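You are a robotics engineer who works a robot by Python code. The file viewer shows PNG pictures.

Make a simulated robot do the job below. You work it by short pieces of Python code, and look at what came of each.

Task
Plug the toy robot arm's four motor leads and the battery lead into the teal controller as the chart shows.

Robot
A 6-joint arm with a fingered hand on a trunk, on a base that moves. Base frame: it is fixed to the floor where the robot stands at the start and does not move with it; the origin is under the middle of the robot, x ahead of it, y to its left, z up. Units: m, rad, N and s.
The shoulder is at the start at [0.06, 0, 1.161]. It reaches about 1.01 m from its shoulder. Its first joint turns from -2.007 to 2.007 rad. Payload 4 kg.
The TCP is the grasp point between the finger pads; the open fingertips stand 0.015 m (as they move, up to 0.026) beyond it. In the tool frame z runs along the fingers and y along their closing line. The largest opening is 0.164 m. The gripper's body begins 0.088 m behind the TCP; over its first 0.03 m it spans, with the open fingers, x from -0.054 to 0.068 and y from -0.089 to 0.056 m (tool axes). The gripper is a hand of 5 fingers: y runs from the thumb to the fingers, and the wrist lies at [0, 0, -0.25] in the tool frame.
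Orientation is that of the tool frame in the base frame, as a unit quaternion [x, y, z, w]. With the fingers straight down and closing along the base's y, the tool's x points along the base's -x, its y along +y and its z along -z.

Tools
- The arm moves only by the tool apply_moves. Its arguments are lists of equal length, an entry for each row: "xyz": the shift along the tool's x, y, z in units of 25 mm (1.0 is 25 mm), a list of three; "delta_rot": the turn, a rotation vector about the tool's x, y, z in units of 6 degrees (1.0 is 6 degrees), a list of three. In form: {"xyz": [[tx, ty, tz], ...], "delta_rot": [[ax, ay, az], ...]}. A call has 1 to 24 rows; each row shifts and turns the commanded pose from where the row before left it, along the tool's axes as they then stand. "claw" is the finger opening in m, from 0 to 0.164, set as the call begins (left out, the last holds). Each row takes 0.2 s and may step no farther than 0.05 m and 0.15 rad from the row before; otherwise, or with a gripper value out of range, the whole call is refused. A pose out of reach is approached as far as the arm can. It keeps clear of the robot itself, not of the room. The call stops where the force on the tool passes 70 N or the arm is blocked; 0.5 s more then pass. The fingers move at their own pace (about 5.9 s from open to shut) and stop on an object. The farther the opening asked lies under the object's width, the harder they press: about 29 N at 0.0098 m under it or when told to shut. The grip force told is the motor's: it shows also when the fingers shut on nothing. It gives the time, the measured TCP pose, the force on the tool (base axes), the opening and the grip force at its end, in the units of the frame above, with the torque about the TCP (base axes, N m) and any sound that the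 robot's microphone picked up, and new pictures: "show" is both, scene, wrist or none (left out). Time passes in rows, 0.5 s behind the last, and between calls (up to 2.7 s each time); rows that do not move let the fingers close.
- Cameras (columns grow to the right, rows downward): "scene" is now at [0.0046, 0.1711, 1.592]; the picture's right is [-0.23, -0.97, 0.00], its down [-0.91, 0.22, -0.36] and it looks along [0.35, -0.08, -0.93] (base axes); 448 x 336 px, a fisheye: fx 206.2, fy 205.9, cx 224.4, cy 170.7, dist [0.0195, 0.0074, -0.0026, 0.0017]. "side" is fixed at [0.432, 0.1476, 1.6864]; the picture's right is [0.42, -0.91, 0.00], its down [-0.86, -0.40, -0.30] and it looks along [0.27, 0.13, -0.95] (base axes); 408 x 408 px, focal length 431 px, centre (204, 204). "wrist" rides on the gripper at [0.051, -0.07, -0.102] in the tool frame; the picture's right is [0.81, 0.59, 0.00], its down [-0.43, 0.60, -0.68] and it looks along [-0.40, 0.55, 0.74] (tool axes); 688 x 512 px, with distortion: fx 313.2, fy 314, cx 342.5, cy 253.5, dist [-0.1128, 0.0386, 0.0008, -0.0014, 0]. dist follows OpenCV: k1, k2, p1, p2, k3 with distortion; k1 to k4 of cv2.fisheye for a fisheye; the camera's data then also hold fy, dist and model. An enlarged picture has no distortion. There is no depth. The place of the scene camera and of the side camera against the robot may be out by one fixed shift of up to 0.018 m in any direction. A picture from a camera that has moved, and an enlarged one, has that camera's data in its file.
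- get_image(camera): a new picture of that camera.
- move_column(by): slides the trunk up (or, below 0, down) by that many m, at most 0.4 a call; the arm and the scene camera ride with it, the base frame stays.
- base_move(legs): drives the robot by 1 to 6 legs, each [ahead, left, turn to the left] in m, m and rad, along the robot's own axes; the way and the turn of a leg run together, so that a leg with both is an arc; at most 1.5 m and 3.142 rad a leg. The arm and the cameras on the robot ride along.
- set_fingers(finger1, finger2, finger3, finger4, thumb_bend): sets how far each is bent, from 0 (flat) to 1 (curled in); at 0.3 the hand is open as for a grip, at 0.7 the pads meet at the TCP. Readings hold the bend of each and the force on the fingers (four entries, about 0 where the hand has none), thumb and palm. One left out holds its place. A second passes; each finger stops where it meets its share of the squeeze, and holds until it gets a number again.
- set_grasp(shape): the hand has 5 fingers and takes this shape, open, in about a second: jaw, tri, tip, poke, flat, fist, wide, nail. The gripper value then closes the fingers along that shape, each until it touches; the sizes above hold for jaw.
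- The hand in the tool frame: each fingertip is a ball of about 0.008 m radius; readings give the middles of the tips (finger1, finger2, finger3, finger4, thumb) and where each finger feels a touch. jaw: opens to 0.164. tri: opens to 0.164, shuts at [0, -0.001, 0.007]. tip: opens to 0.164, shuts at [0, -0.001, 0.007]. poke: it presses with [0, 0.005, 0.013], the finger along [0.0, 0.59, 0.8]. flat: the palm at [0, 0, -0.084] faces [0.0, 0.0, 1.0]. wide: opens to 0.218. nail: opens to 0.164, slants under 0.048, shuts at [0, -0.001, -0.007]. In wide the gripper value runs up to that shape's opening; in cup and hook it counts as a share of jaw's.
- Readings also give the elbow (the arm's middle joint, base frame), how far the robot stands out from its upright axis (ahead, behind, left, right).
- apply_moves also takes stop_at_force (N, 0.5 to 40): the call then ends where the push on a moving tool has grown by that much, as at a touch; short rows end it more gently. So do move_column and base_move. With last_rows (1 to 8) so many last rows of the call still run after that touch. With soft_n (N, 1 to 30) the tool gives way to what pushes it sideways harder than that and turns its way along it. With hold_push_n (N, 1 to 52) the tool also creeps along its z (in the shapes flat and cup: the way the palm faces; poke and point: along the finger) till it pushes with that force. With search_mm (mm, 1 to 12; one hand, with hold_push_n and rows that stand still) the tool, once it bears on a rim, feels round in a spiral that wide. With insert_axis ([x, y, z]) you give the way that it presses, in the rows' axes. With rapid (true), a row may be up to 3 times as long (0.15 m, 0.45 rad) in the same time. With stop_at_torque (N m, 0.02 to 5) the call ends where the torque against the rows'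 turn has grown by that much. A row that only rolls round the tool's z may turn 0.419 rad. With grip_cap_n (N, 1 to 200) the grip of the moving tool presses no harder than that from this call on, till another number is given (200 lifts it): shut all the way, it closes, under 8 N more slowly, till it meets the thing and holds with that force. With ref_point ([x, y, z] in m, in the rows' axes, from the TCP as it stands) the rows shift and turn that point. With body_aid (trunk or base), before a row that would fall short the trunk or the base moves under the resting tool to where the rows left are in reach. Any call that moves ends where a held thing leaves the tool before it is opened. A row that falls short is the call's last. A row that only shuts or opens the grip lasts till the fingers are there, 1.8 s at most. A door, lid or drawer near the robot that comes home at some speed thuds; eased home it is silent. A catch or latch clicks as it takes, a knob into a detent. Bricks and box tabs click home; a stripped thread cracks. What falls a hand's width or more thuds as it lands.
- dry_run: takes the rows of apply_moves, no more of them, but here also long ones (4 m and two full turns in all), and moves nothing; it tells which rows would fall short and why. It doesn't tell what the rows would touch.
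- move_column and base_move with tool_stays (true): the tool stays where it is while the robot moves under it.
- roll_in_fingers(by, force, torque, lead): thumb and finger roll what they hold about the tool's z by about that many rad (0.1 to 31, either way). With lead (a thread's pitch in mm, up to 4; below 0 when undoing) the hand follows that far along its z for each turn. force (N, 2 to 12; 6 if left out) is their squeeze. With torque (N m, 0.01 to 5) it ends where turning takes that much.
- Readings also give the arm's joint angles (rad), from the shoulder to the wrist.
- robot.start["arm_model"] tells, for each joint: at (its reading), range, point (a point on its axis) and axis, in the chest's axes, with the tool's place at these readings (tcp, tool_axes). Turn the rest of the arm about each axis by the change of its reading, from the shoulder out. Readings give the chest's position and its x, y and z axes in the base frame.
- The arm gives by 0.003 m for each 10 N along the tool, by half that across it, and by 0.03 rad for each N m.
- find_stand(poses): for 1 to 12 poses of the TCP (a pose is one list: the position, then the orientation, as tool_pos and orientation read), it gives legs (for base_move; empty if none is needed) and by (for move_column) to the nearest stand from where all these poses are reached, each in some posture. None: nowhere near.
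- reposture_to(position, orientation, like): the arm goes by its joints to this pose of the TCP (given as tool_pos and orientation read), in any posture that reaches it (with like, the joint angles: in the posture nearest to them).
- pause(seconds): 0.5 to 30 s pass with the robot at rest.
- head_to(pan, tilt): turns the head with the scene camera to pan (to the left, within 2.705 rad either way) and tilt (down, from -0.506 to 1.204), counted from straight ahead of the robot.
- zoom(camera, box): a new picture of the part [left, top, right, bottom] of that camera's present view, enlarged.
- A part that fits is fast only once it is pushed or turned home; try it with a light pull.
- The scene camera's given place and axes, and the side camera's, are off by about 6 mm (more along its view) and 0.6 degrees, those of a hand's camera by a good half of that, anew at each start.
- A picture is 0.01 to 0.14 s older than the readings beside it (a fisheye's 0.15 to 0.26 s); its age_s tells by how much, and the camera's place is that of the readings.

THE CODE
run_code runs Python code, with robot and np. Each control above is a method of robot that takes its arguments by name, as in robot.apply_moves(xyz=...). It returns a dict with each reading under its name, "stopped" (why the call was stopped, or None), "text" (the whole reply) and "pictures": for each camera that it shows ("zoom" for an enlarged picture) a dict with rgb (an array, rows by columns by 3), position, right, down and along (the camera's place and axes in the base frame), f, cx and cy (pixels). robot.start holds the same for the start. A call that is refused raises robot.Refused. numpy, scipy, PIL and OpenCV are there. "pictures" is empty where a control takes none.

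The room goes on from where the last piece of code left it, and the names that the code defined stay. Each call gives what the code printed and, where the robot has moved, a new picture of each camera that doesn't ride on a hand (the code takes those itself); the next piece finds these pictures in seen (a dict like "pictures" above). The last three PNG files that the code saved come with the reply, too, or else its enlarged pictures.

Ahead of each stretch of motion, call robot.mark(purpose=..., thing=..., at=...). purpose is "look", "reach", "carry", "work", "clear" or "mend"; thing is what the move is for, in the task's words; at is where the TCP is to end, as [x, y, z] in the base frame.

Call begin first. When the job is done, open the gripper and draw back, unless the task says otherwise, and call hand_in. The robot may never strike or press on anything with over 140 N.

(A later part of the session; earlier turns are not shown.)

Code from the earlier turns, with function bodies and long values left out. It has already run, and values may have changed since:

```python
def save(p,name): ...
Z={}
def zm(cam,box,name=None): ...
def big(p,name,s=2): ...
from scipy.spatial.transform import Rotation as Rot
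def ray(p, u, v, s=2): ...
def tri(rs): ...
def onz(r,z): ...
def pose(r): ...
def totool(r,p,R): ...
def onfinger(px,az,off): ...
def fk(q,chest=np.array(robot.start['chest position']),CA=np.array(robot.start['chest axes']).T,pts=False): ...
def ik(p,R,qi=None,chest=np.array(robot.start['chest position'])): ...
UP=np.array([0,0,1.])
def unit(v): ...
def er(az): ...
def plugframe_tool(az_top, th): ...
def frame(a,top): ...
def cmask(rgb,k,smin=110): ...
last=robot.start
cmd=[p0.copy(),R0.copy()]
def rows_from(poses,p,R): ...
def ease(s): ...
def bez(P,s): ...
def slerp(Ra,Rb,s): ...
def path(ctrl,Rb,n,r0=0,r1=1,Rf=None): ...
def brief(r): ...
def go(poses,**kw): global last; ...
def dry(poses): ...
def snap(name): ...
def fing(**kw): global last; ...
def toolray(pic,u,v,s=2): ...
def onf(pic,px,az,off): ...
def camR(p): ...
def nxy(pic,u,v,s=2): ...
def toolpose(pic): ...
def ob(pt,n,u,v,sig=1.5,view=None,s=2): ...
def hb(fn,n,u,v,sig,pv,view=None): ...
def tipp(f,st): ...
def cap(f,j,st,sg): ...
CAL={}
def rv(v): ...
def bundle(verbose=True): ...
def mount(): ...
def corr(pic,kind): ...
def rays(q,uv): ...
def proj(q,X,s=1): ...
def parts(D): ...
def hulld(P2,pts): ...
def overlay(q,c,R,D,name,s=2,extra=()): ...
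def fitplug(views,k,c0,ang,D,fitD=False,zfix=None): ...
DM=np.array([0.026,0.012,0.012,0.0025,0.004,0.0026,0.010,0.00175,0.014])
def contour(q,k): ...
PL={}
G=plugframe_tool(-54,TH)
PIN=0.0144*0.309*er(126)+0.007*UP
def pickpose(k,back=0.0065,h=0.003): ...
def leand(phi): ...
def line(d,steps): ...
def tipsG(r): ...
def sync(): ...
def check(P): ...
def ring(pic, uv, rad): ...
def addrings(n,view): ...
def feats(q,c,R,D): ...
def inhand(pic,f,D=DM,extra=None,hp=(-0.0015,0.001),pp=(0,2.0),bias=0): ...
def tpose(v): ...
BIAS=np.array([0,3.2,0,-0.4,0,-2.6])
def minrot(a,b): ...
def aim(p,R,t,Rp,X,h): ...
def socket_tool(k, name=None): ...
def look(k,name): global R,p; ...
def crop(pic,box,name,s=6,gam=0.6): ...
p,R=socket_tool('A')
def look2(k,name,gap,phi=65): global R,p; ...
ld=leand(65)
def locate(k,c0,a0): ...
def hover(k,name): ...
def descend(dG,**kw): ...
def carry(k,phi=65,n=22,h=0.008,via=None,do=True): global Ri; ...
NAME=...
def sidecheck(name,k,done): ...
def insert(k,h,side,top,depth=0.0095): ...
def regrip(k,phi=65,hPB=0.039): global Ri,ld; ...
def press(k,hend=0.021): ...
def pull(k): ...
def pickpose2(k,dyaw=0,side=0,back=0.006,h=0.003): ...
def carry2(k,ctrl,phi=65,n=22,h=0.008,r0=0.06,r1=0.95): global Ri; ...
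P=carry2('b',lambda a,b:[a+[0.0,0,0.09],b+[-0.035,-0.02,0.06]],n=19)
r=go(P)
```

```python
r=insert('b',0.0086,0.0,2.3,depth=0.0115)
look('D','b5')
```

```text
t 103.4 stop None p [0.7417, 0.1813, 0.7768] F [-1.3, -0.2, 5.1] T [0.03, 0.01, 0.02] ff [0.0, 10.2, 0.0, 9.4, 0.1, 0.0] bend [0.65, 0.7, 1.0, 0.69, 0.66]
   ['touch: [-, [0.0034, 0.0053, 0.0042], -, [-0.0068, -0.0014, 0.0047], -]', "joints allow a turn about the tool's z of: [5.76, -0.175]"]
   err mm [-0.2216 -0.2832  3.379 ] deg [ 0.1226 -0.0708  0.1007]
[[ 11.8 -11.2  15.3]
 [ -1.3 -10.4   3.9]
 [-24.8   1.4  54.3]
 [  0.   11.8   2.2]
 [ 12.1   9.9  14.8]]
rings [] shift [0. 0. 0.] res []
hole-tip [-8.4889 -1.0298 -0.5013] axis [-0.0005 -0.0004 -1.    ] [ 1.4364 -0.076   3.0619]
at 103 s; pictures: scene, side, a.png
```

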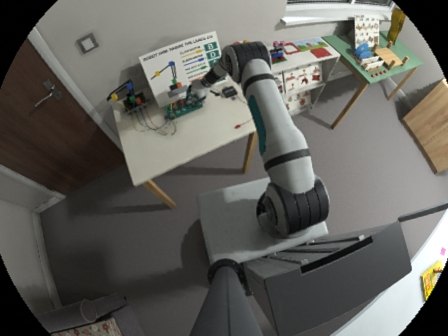

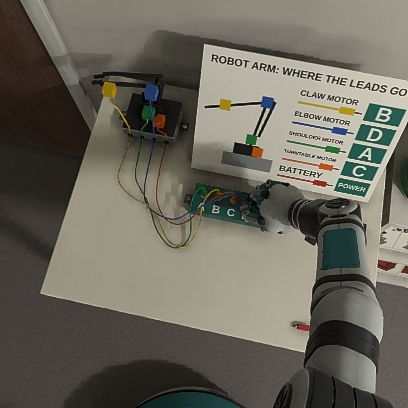

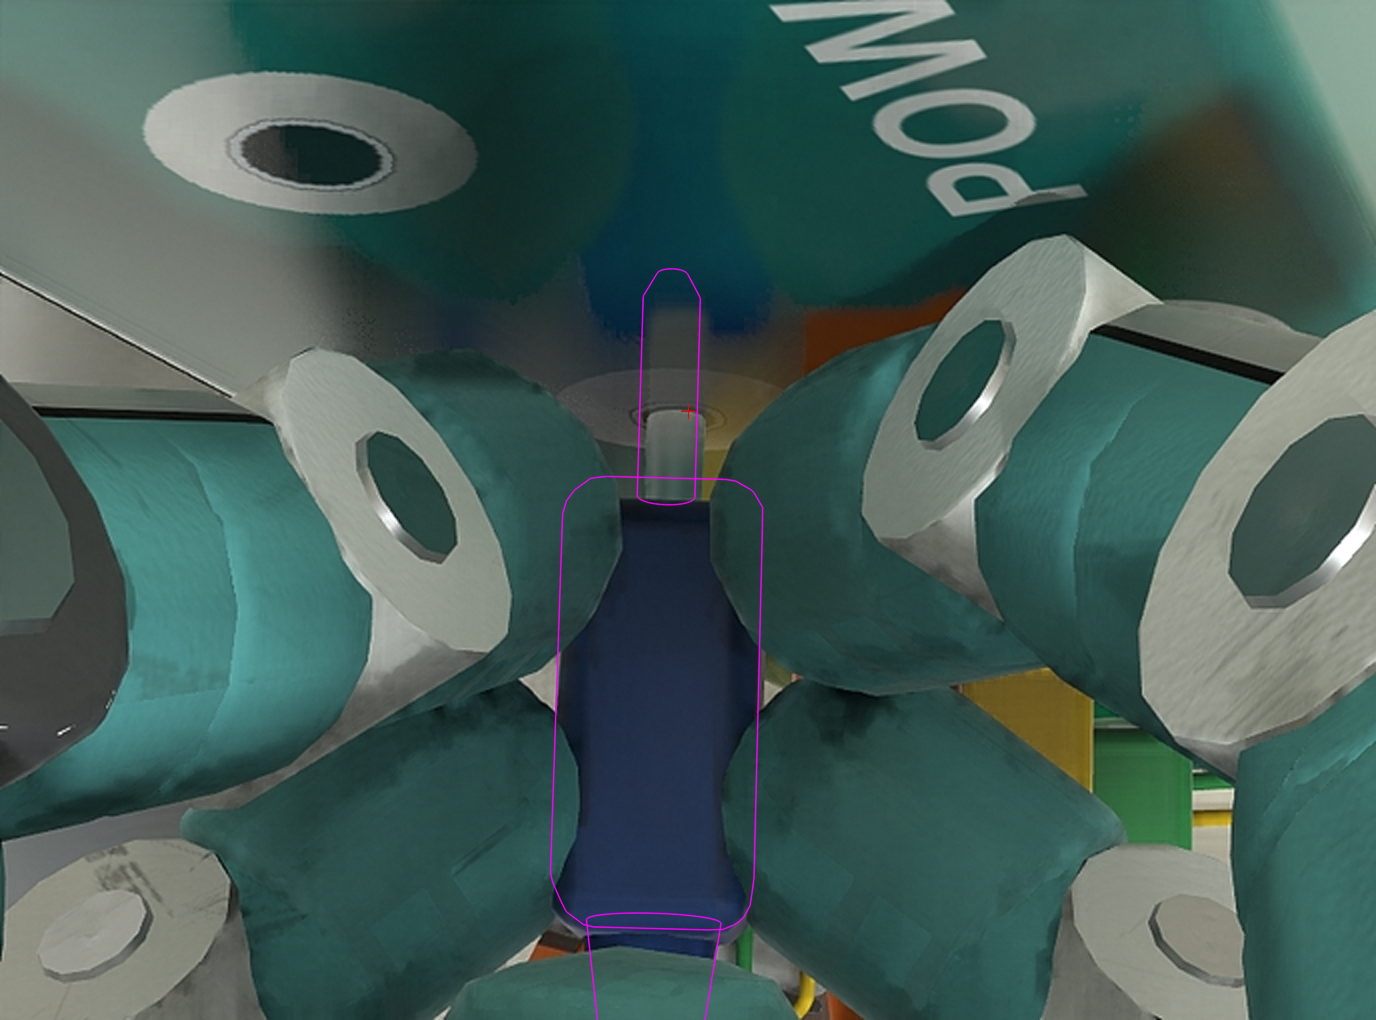

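```python
regrip('b',hPB=0.0405)
look2('D','b6',0.0065)
big(zm('side',[211,169,279,237],'b6_side'),'b.png')
```

```text
t 104.5 stop None p [0.7416, 0.1815, 0.7746] F [-0.5, 0.0, 0.2] T [-0.01, -0.01, 0.05] ff [0.0, 0.1, 0.0, 0.1, 0.0, 0.1] bend [0.65, 0.64, 1.0, 0.64, 0.65]
   ['mean force: [-0.25, -0.26, 1.39]']
   tips [[17.8, -5.4, 6.2], [13.9, 16.9, 6.1], [11.4, -18.0, -46.9], [-19.8, -7.2, 5.7], [0.6, -17.7, 6.7]] gf 0.1 w 0.0069
t 105.7 stop None p [0.7434, 0.1836, 0.7929] F [0.4, 0.0, 0.4] T [-0.02, 0.01, 0.01] ff [0.0, 0.0, 0.0, 0.0, 0.0, 0.0] bend [0.65, 0.64, 1.0, 0.64, 0.65]
   ["joints allow a turn about the tool's z of: [5.585, -0.349]"]
   err mm [ 0.34   -0.2352 -1.6511] deg [ 0.3464 -0.2702  0.2379]
rings [] shift [0. 0. 0.] res []
PB rel socket [-39.3456   0.437   -2.6314]
at 106 s; pictures: scene, side, a.png, b.png
```

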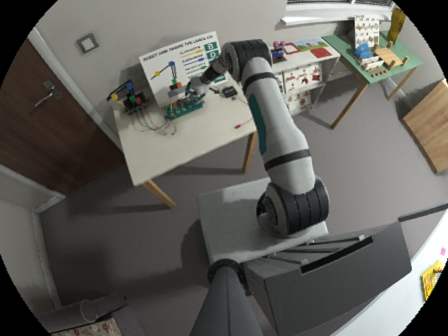

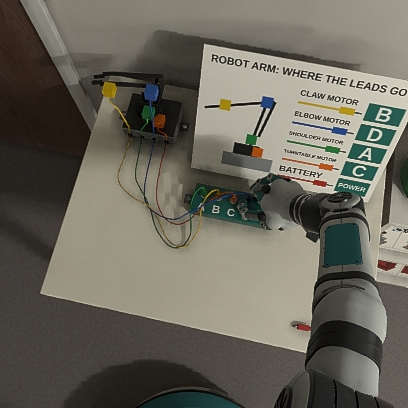

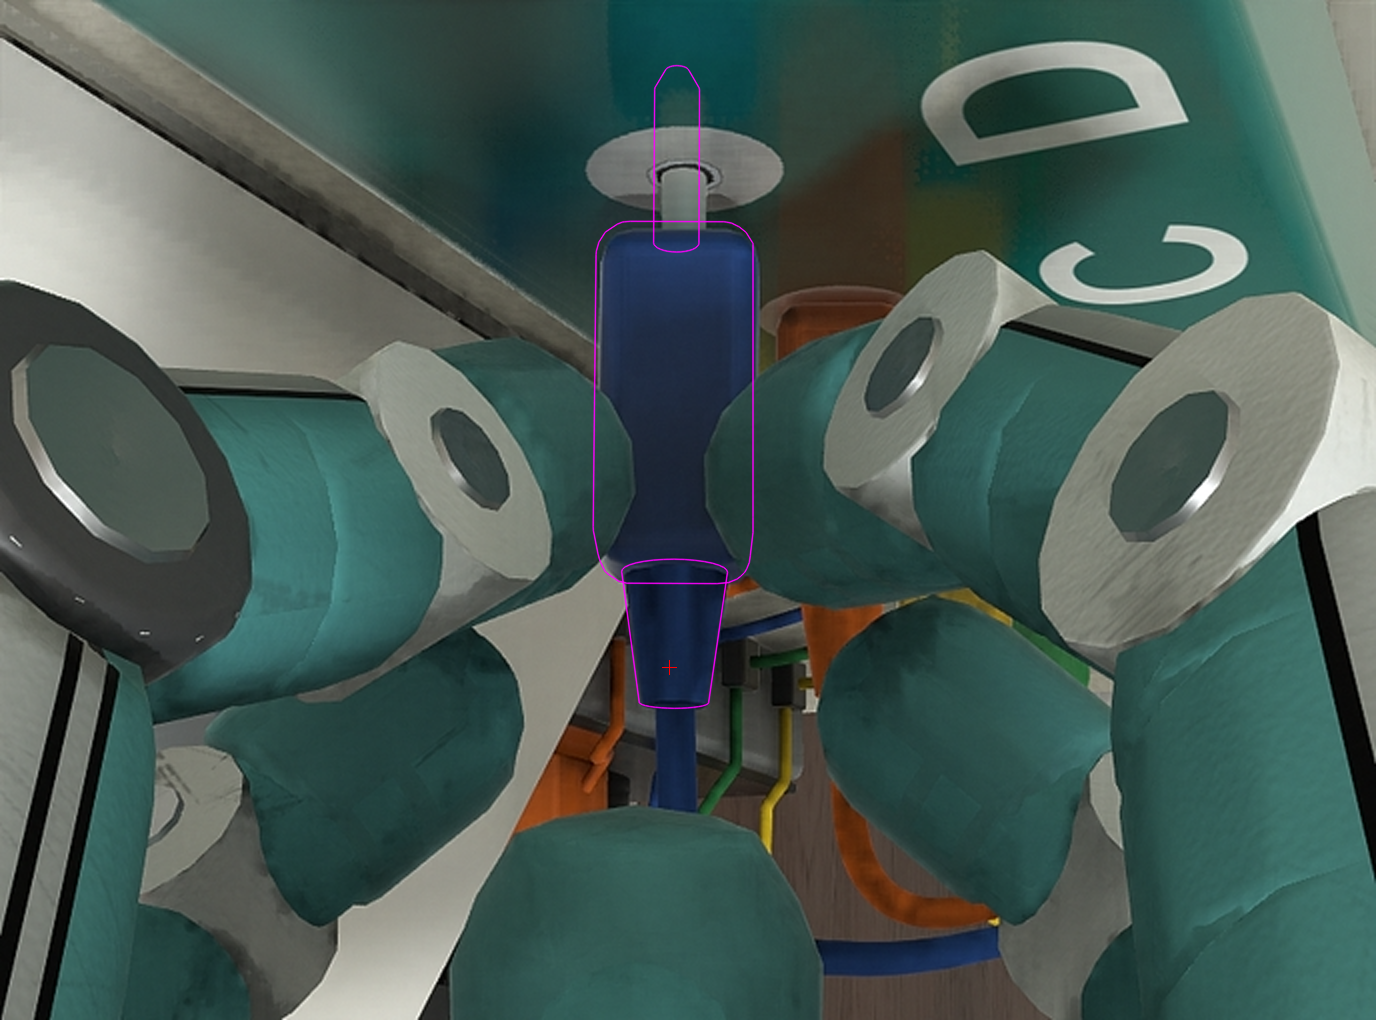

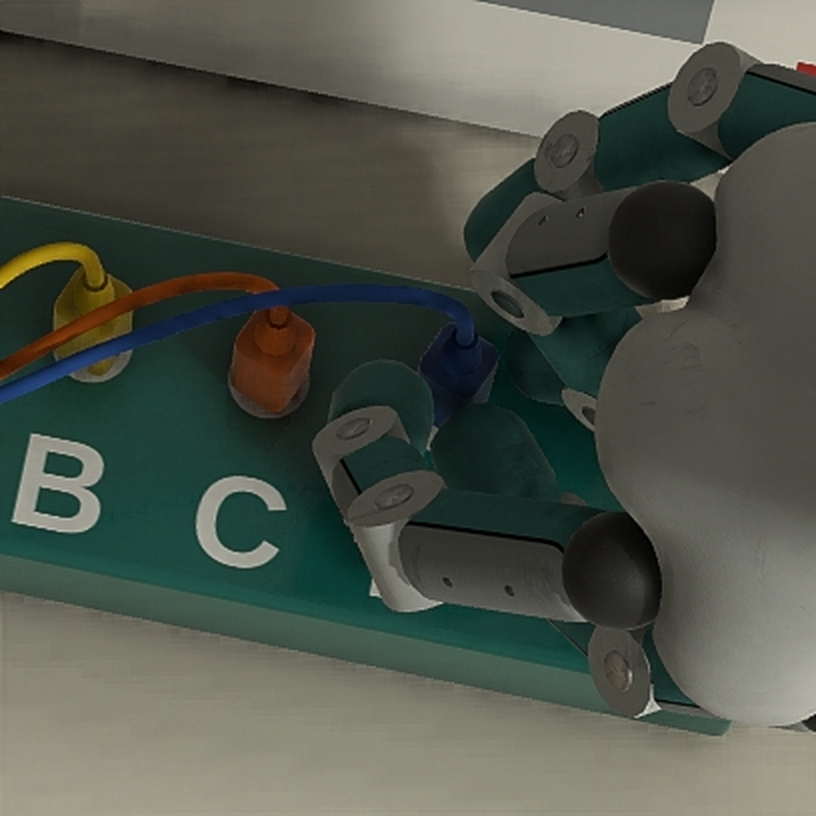

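```python
pS=p.copy()-0.001*UP
r=press('b',0.021);print(tipsG(r))
look2('D','b7',0.0)
if 'snap' in r['text']:
    r=pull('b');look2('D','b8',0.0)
big(zm('scene',[150,60,300,160]),'c.png');big(zm('side',[270,295,338,363]),'b.png')
```

```text
t 107.0 stop None p [0.7439, 0.184, 0.7955] F [-0.7, -0.8, 2.9] T [0.01, 0.01, 0.02] ff [0.9, 5.8, 0.0, 5.5, 0.4, 0.0] bend [0.64, 0.71, 1.0, 0.71, 0.64]
   ['mean force: [-0.04, 0.07, 1.29]', 'touch: [[0.0124, -0.0056, 0.0108], [0.0011, 0.0028, 0.0048], -, [-0.002, -0.0014, 0.0052], [0.0004, -0.011, 0.0083]]']
   tips [[17.4, -6.4, 7.1], [6.5, 6.3, 3.9], [11.4, -18.0, -46.9], [-7.8, -2.9, 3.5], [-0.5, -17.3, 4.5]] gf 6.3 w 0.0064
t 109.1 stop None p [0.7426, 0.1802, 0.7837] F [-2.5, -1.1, 14.7] T [0.11, 0.0, 0.01] ff [0.1, 13.2, 0.0, 10.5, 0.0, 0.0] bend [0.65, 0.71, 1.0, 0.71, 0.65]
   ['touch: [-, [-0.0006, 0.0066, 0.0085], -, [-0.0055, 0.0013, 0.0081], -]', "joints allow a turn about the tool's z of: [5.585, -0.175]", 'heard: snap']
   err mm [ 0.3389 -2.4337  8.678 ] deg [ 0.4983 -0.2907 -0.0257]
[[ 12.4 -10.   14.9]
 [ -3.4  -8.    1.6]
 [-24.8   1.4  54.3]
 [ -1.5   7.7   3. ]
 [ 12.6  10.8  15.3]]
rings [] shift [0. 0. 0.] res []
PB rel socket [-29.1222   1.5964   1.8549]
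t 111.5 stop stopped in row 8: the held thing left the tool; the commanded pose is now the measured one p [0.7429, 0.1828, 0.794] F [0.2, -1.1, -1.3] T [-0.01, 0.07, 0.01] ff [0.0, 0.0, 0.0, 0.0, 0.0, 0.1] bend [0.65, 0.72, 1.0, 0.73, 0.65]
   ['mean force: [-0.88, -1.21, -2.95]', "joints allow a turn about the tool's z of: [5.585, -0.349]", 'stopped in row 8: the held thing left the tool; the commanded pose is now the measured one']
   err mm [0. 0. 0.] deg [0. 0. 0.]
rings [] shift [0. 0. 0.] res []
PB rel socket [-39.013    0.7027  -1.1701]
at 112 s; pictures: scene, side, a.png, c.png, b.png
```

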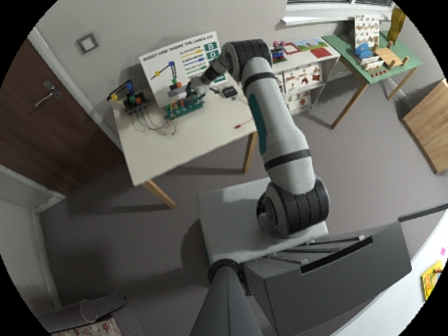

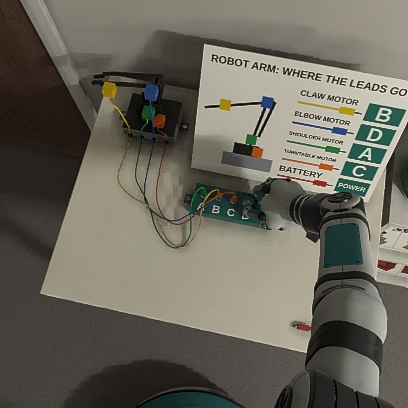

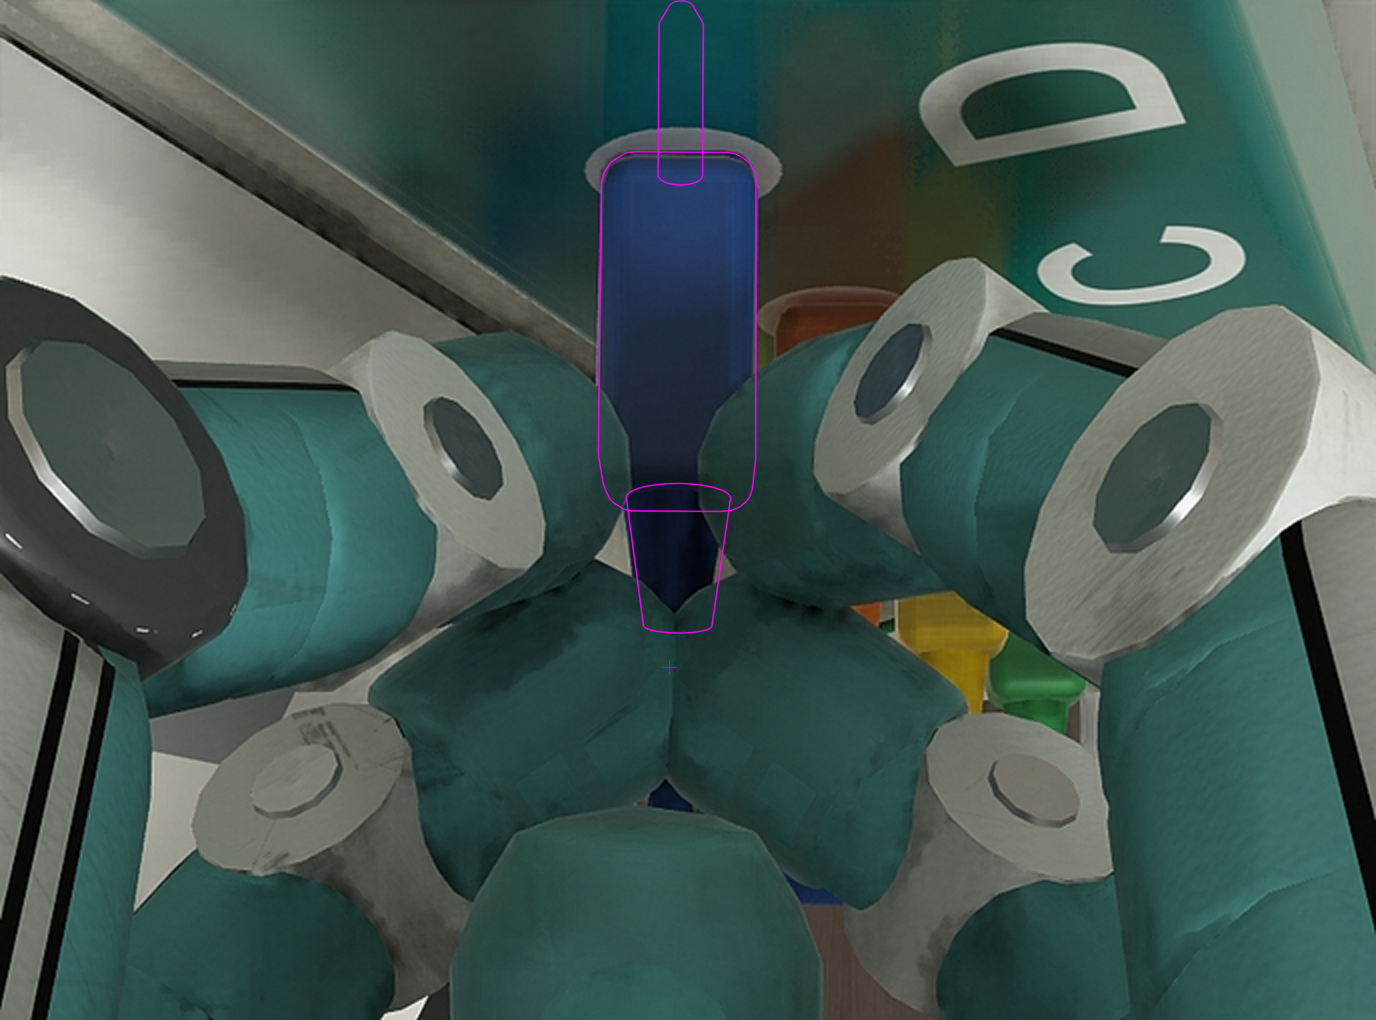

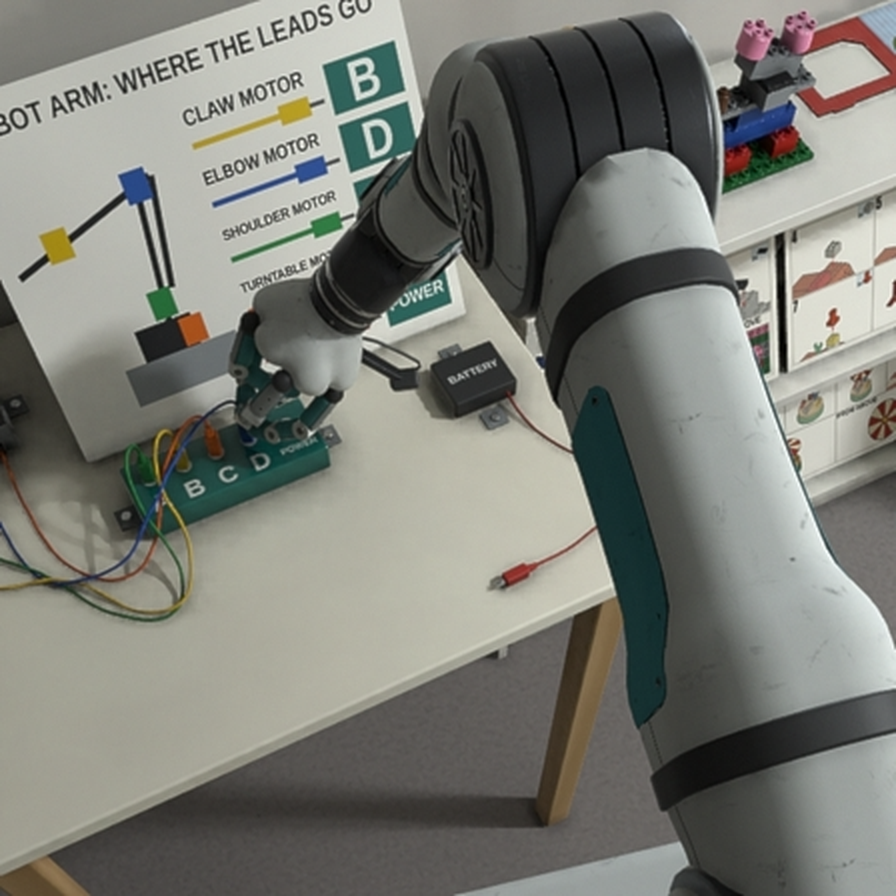

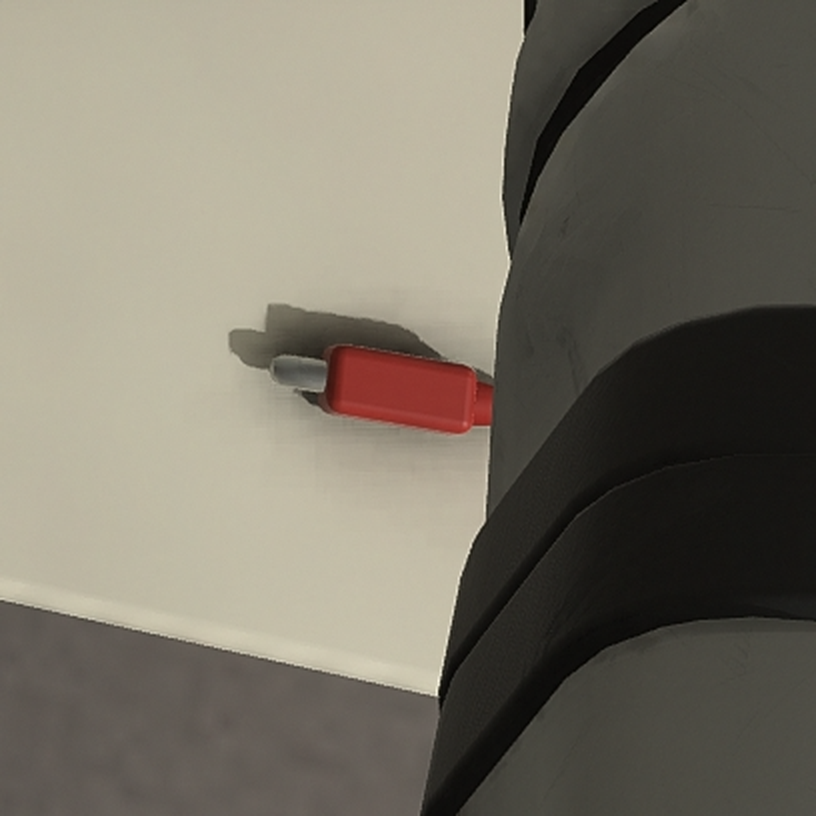

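```python
DR=DM.copy();DR[7]=0.00275;DR[8]=0.011
vs=[corr(Z['red'],'side'),corr(Z['w_pl'],'w')]
c,a,D_=fitplug(vs,'r',np.r_[(CAL['Xrtip']-0.024*er(107))[:2],0.7253],107,DR,True)
c,a,_=fitplug(vs,'r',c,a,DR);PL['r']=(c,a)
print((CAL['Xrtip']-c)@frame(er(a),UP))
overlay(vs[0],c,frame(er(a),UP),DR,'a.png',3)
pk,Rk=pickpose2('r',0,0,back=0.0055)
qa=np.array(last['joint angles']);qb,e=ik(pk+0.013*UP,Rk,np.array([0.34,1.18,0,1.47,0.65,1.04,-0.2]));print(qb,e)
for phi in (25,35,45):
    Rq=frame(-UP,leand(phi))@G.T;print(phi,ik(CAL['XP']+0.025*UP-Rq@PIN,Rq,qa), np.degrees(Rot.from_matrix(Rk.T@Rq).magnitude()))
sync()
def jointrot(qa,qb,Ra,Rb):
    Ea=fk(qa)[1].T@Ra;Eb=fk(qb)[1].T@Rb
    return lambda s:fk(qa+(qb-qa)*s)[1]@slerp(Ea,Eb,s)
P=path([cmd[0]+0.05*UP+0.07*ld,[0.60,0.0,0.85],pk+[0,0,0.08],pk+0.013*UP],Rk,38,0.08,0.97,Rf=jointrot(qa,qb,cmd[1],Rk))
check(P[::3])
xyz,rot=rows_from(P,*cmd);print(np.radians(np.linalg.norm(rot,axis=1)*6).round(3),np.radians(np.linalg.norm(rot,axis=1)*6).sum())
```

```text
r [548.5 -26.2 725.3] 105.4 [-0.36  1.66 25.14 11.53 12.13  2.23  4.02  1.03 17.45] rms 0.56
r [548.7 -26.5 725.3] 105.5 [-0.15  1.77] rms 0.7
[ 0.0233  0.0003 -0.0003]
[ 0.3831  1.241   0.      1.3685  0.6966  1.2475 -0.1894] 3.512036416030709e-09
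25 (array([-0.0815,  1.0618,  0.    ,  1.5556,  1.7967,  0.3714, -2.9084]), np.float64(4.5065190312926145e-12)) 133.78560816330716
35 (array([-0.0419,  1.0945,  0.    ,  1.4787,  1.4976,  0.479 , -2.7814]), np.float64(2.926598693231344e-09)) 140.28352352260922
45 (array([-0.0111,  1.1386,  0.    ,  1.3778,  1.2706,  0.6029, -2.7151]), np.float64(1.5007451904696324e-12)) 146.95996738892268
[0.743 0.183 0.794] [-0.04  1.21  1.17  0.99  0.85 -2.67] 0.0 chart 0.068 low 0.786
[0.741 0.175 0.799] [-0.03  1.19  1.19  0.98  0.86 -2.68] 0.0 chart 0.074 low 0.791
[0.733 0.157 0.809] [ 0.    1.15  1.24  0.98  0.87 -2.68] 0.0 chart 0.088 low 0.801
[0.717 0.131 0.82 ] [ 0.04  1.11  1.29  0.94  0.91 -2.44] 0.0 chart 0.107 low 0.808
[0.691 0.098 0.829] [ 0.1   1.06  1.37  0.9   0.96 -2.16] 0.0 chart 0.137 low 0.815
[0.659 0.062 0.833] [ 0.17  1.02  1.44  0.86  1.01 -1.86] 0.0 chart 0.175 low 0.821
[0.626 0.029 0.83 ] [ 0.23  1.    1.5   0.82  1.06 -1.55] 0.0 chart 0.201 low 0.817
[0.596 0.002 0.821] [ 0.29  1.01  1.52  0.78  1.11 -1.23] 0.0 chart 0.221 low 0.804
[ 0.574 -0.016  0.807] [ 0.34  1.05  1.52  0.74  1.15 -0.91] 0.0 chart 0.236 low 0.79
[ 0.56  -0.027  0.789] [ 0.36  1.11  1.48  0.72  1.19 -0.62] 0.0 chart 0.243 low 0.772
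[ 0.553 -0.032  0.772] [ 0.38  1.17  1.43  0.7   1.22 -0.37] 0.0 chart 0.234 low 0.749
[ 0.551 -0.034  0.757] [ 0.38  1.22  1.38  0.7   1.25 -0.19] 0.0 chart 0.226 low 0.732
[ 0.551 -0.034  0.75 ] [ 0.38  1.24  1.37  0.7   1.25 -0.19] 0.0 chart 0.222 low 0.725
[0.    0.    0.    0.    0.    0.    0.029 0.078 0.086 0.093 0.099 0.105 0.11  0.114 0.118 0.121 0.123 0.124 0.125 0.125 0.125 0.123 0.121 0.119
 0.115 0.111 0.106 0.101 0.094 0.087 0.08  0.071 0.062 0.053 0.003 0.    0.    0.   ] 2.820757677049987
at 112 s; pictures: a.png
```

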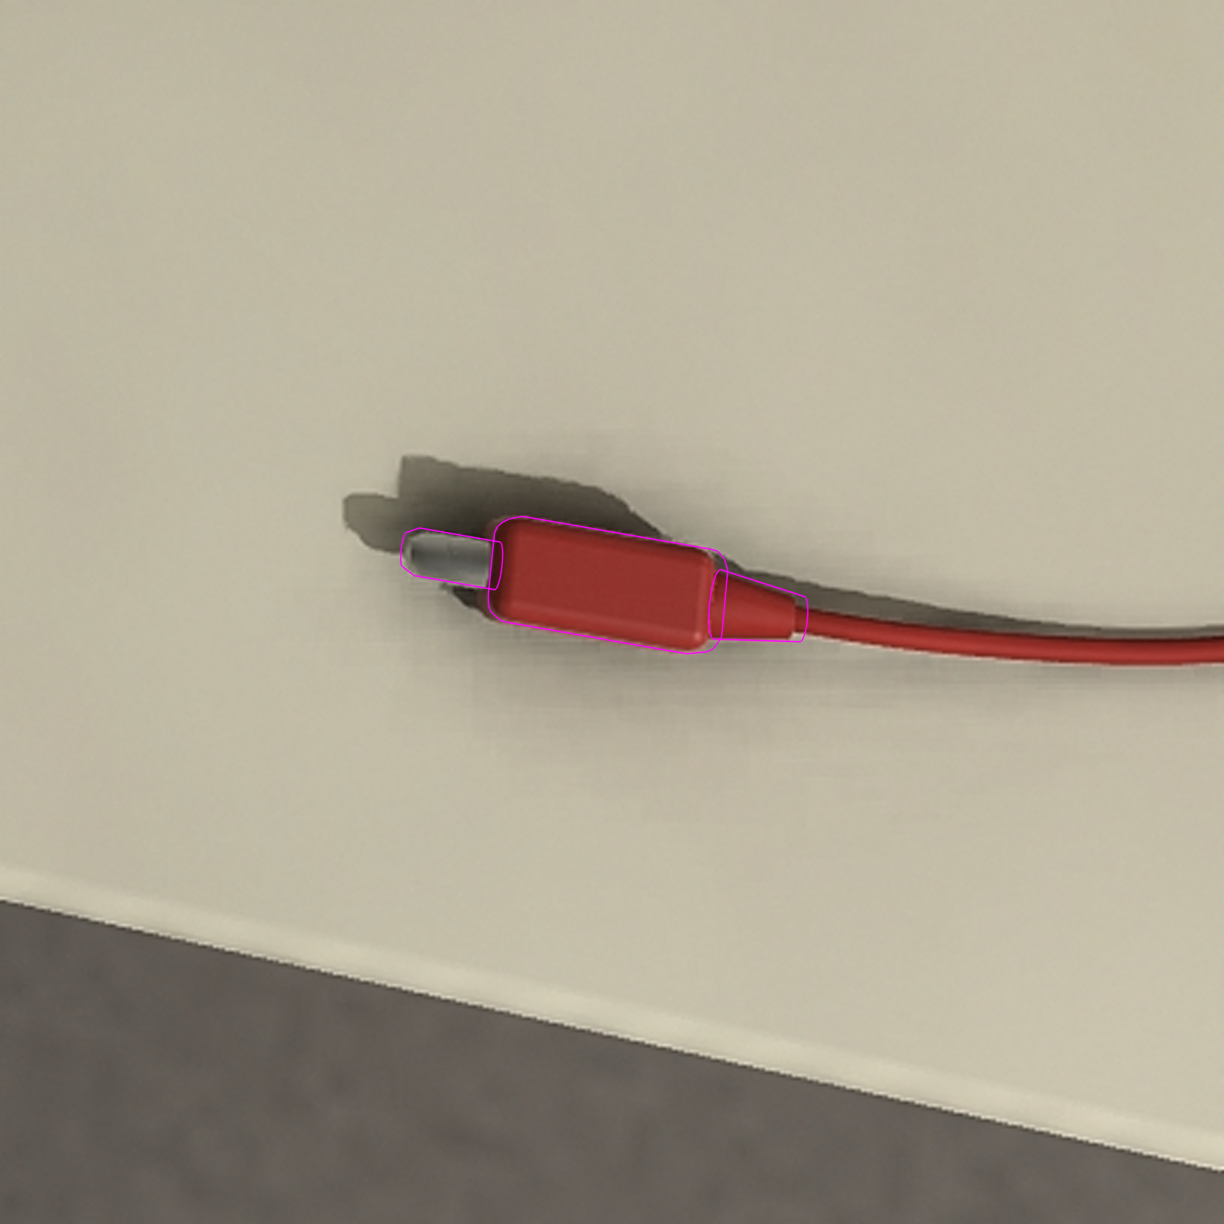

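```python
robot.mark(purpose='clear',thing=NAME['b'],at=(cmd[0]+0.03*UP+0.025*ld).tolist())
r=fing(finger2=0.64,finger4=0.64)
sync();qa=np.array(last['joint angles'])
Rf=jointrot(qa,qb,cmd[1],Rk)
ctrl=[cmd[0],cmd[0]+0.05*UP+0.07*ld,[0.60,0.0,0.85],pk+[0,0,0.08],pk+0.013*UP]
wr=np.r_[0,0,0.5,np.ones(19),0.6,0.15];wp=np.r_[0.35,0.7,np.ones(18),0.9,0.75,0.5,0.2]
P=[(bez(ctrl,sp),Rf(sr)) for sp,sr in zip(np.cumsum(wp)/wp.sum(),np.cumsum(wr)/wr.sum())]
xyz,rot=rows_from(P,*cmd);print(np.radians(np.linalg.norm(rot,axis=1)*6).max(),np.linalg.norm(xyz,axis=1).max()*25)
robot.mark(purpose='reach',thing=NAME['r'],at=pk.tolist())
r=go(P)
hover('r','r1')
big(zm('side',[175,160,290,275]),'b.png');big(zm('scene',[155,88,210,128]),'c.png')
```

```text
t 112.4 stop None p [0.7429, 0.1831, 0.7941] F [-0.6, 0.6, -0.2] T [0.02, 0.01, 0.01] ff [0.1, 0.1, 0.0, 0.0, 0.0, 0.1] bend [0.65, 0.64, 1.0, 0.64, 0.65]
   ['mean force: [-0.28, -0.44, -0.32]']
   tips [[16.9, -6.2, 6.9], [12.0, 15.3, 6.7], [11.4, -18.0, -46.9], [-18.9, -5.7, 6.7], [0.3, -18.8, 6.8]] gf 0.1 w 0.0066
0.1402110917567039 20.19167938169971
t 118.1 stop None p [0.5497, -0.0327, 0.7472] F [0.3, -0.6, -0.6] T [-0.03, -0.06, -0.01] ff [0.0, 0.0, 0.1, 0.0, 0.0, 0.0] bend [0.65, 0.64, 1.0, 0.64, 0.65]
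   ["joints allow a turn about the tool's z of: [3.142, -2.793]"]
   err mm [-1.0905  1.5456 -2.0083] deg [0.2049 0.1848 0.1756]
[[ 12.4 -10.   14.9]
 [ -0.8 -18.7  -0.5]
 [-24.8   1.4  54.3]
 [ -1.5  18.6  -1.4]
 [ 12.6  10.8  15.3]]
plug in G [  2.2227   0.152  -14.3308]
at 118 s; pictures: scene, side, a.png, b.png, c.png
```

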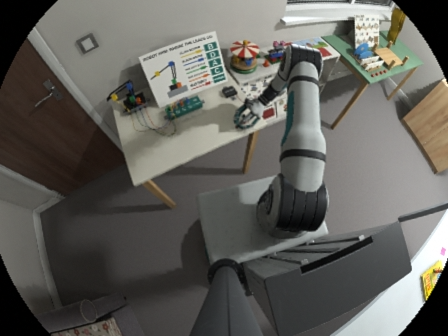

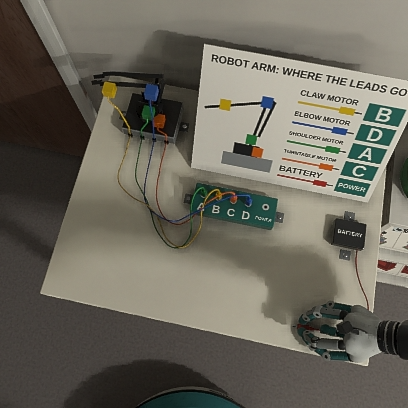

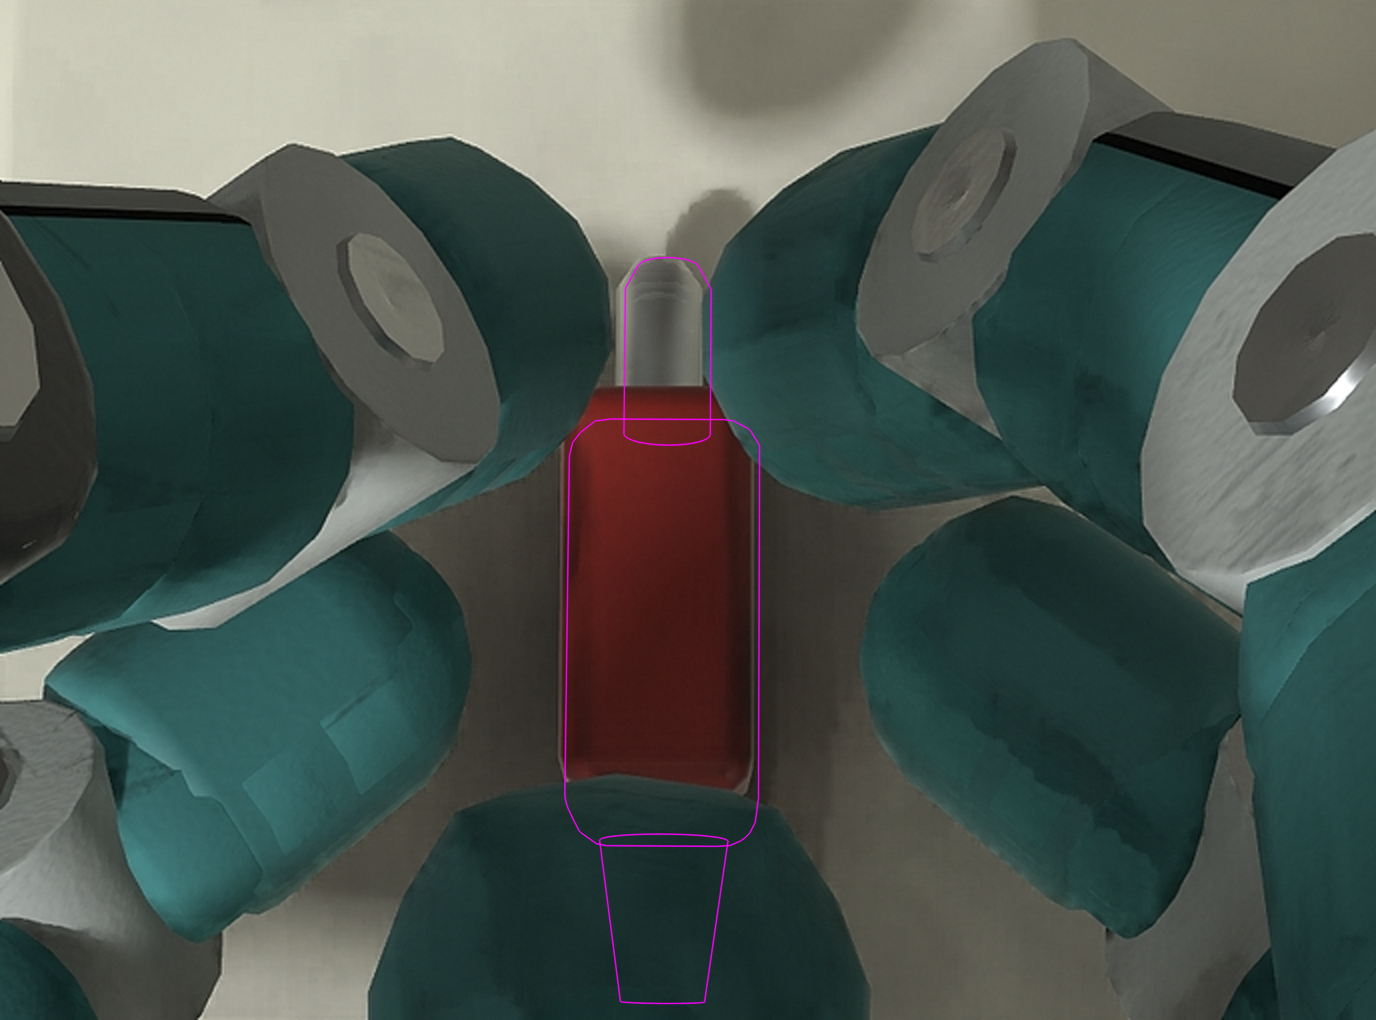

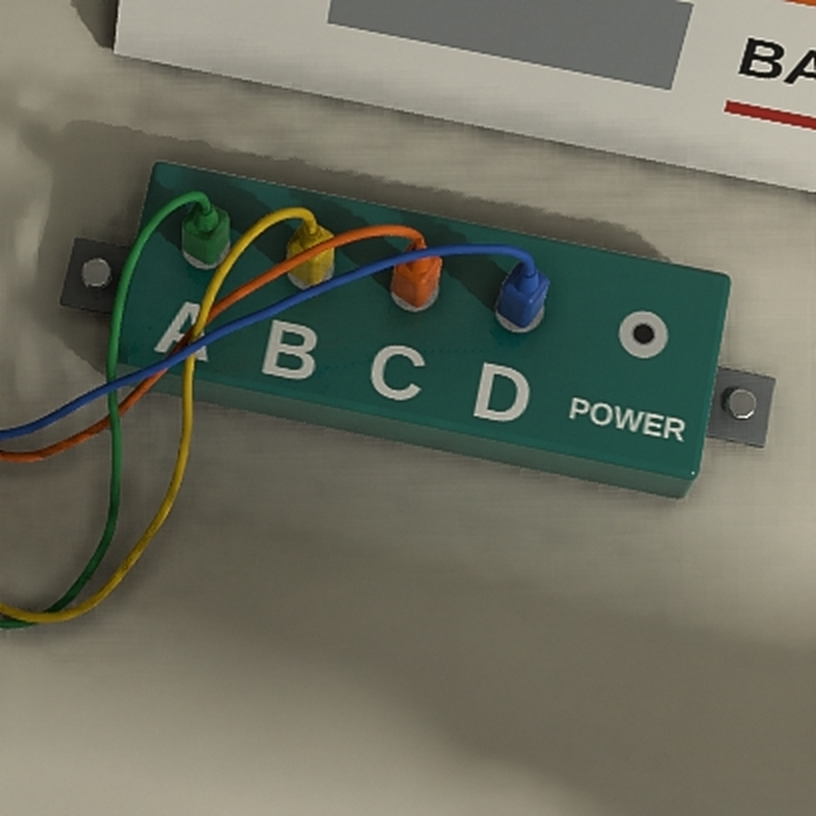

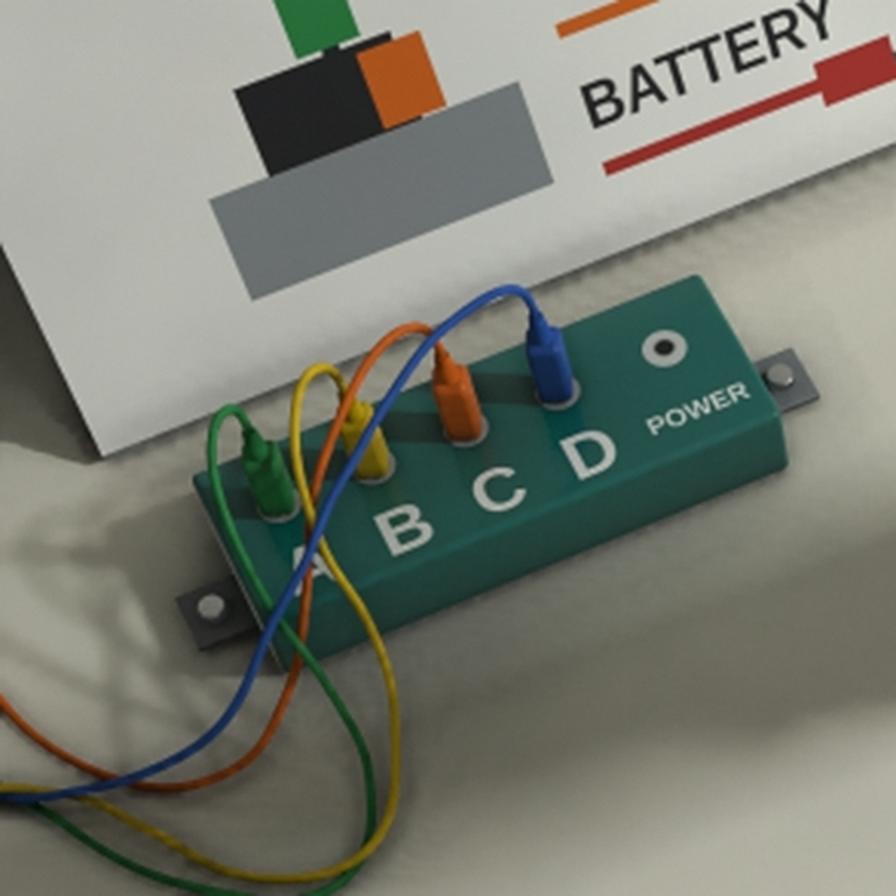

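```python
DR[8]=0.009
r=descend([-2.0,0.5,-12.0],stop_at_force=7)
print(tipsG(r));big(zm('wrist',[260,165,420,285],'r2'),'b.png')
if not r['stopped']:
    r=fing(finger2=0.78,finger4=0.78)
    if 1.5<min(r['finger forces'][1],r['finger forces'][3])<6: r=fing(finger2=0.785,finger4=0.785)
    print(tipsG(r));big(zm('wrist',[260,165,420,285],'r3'),'a.png')
```

```text
t 119.3 stop None p [0.5507, -0.0364, 0.7383] F [0.6, -0.4, 1.2] T [0.0, -0.01, 0.0] ff [0.1, 0.3, 0.0, 0.6, 0.0, 0.0] bend [0.65, 0.64, 1.0, 0.64, 0.65]
   ['touch: [-, -, -, [-0.0203, -0.0015, 0.0157], -]', "joints allow a turn about the tool's z of: [3.142, -2.793]"]
   err mm [-0.1425 -0.0935  1.0917] deg [0.2049 0.1848 0.1756]
[[ 12.4 -10.   14.9]
 [ -0.8 -18.7  -0.5]
 [-24.8   1.4  54.3]
 [ -1.8  19.1  -0.9]
 [ 12.6  10.8  15.3]]
t 120.3 stop None p [0.5505, -0.0363, 0.7379] F [0.2, 0.9, 0.4] T [0.04, -0.04, 0.02] ff [0.0, 5.7, 0.0, 5.9, 0.0, 0.0] bend [0.65, 0.72, 1.0, 0.66, 0.66]
   ['mean force: [-0.08, -0.21, 0.4]', 'touch: [-, [0.0001, 0.0035, 0.0058], -, [-0.0106, -0.0042, 0.0053], -]']
   tips [[16.9, -6.2, 6.9], [5.2, 4.5, 1.7], [11.4, -18.0, -46.9], [-15.3, -7.6, 6.9], [0.3, -18.8, 6.8]] gf 5.8 w 0.0065
t 121.2 stop None p [0.5506, -0.0363, 0.738] F [0.0, -0.2, -0.6] T [0.0, 0.0, -0.01] ff [0.0, 8.4, 0.1, 8.1, 0.0, 0.0] bend [0.65, 0.72, 1.0, 0.66, 0.66]
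   ['mean force: [-0.17, -0.13, 0.1]', 'touch: [-, [0.0007, 0.0022, 0.0059], -, [-0.0105, -0.0057, 0.0053], -]']
   tips [[16.9, -6.2, 6.9], [6.3, 3.4, 1.9], [11.4, -18.0, -46.9], [-15.3, -7.6, 6.9], [0.3, -18.8, 6.8]] gf 8.3 w 0.0067
[[ 12.4 -10.   14.9]
 [ -0.4  -7.1   7.4]
 [-24.8   1.4  54.3]
 [  1.   16.8   1.3]
 [ 12.6  10.8  15.3]]
at 121 s; pictures: scene, side, b.png, a.png
```

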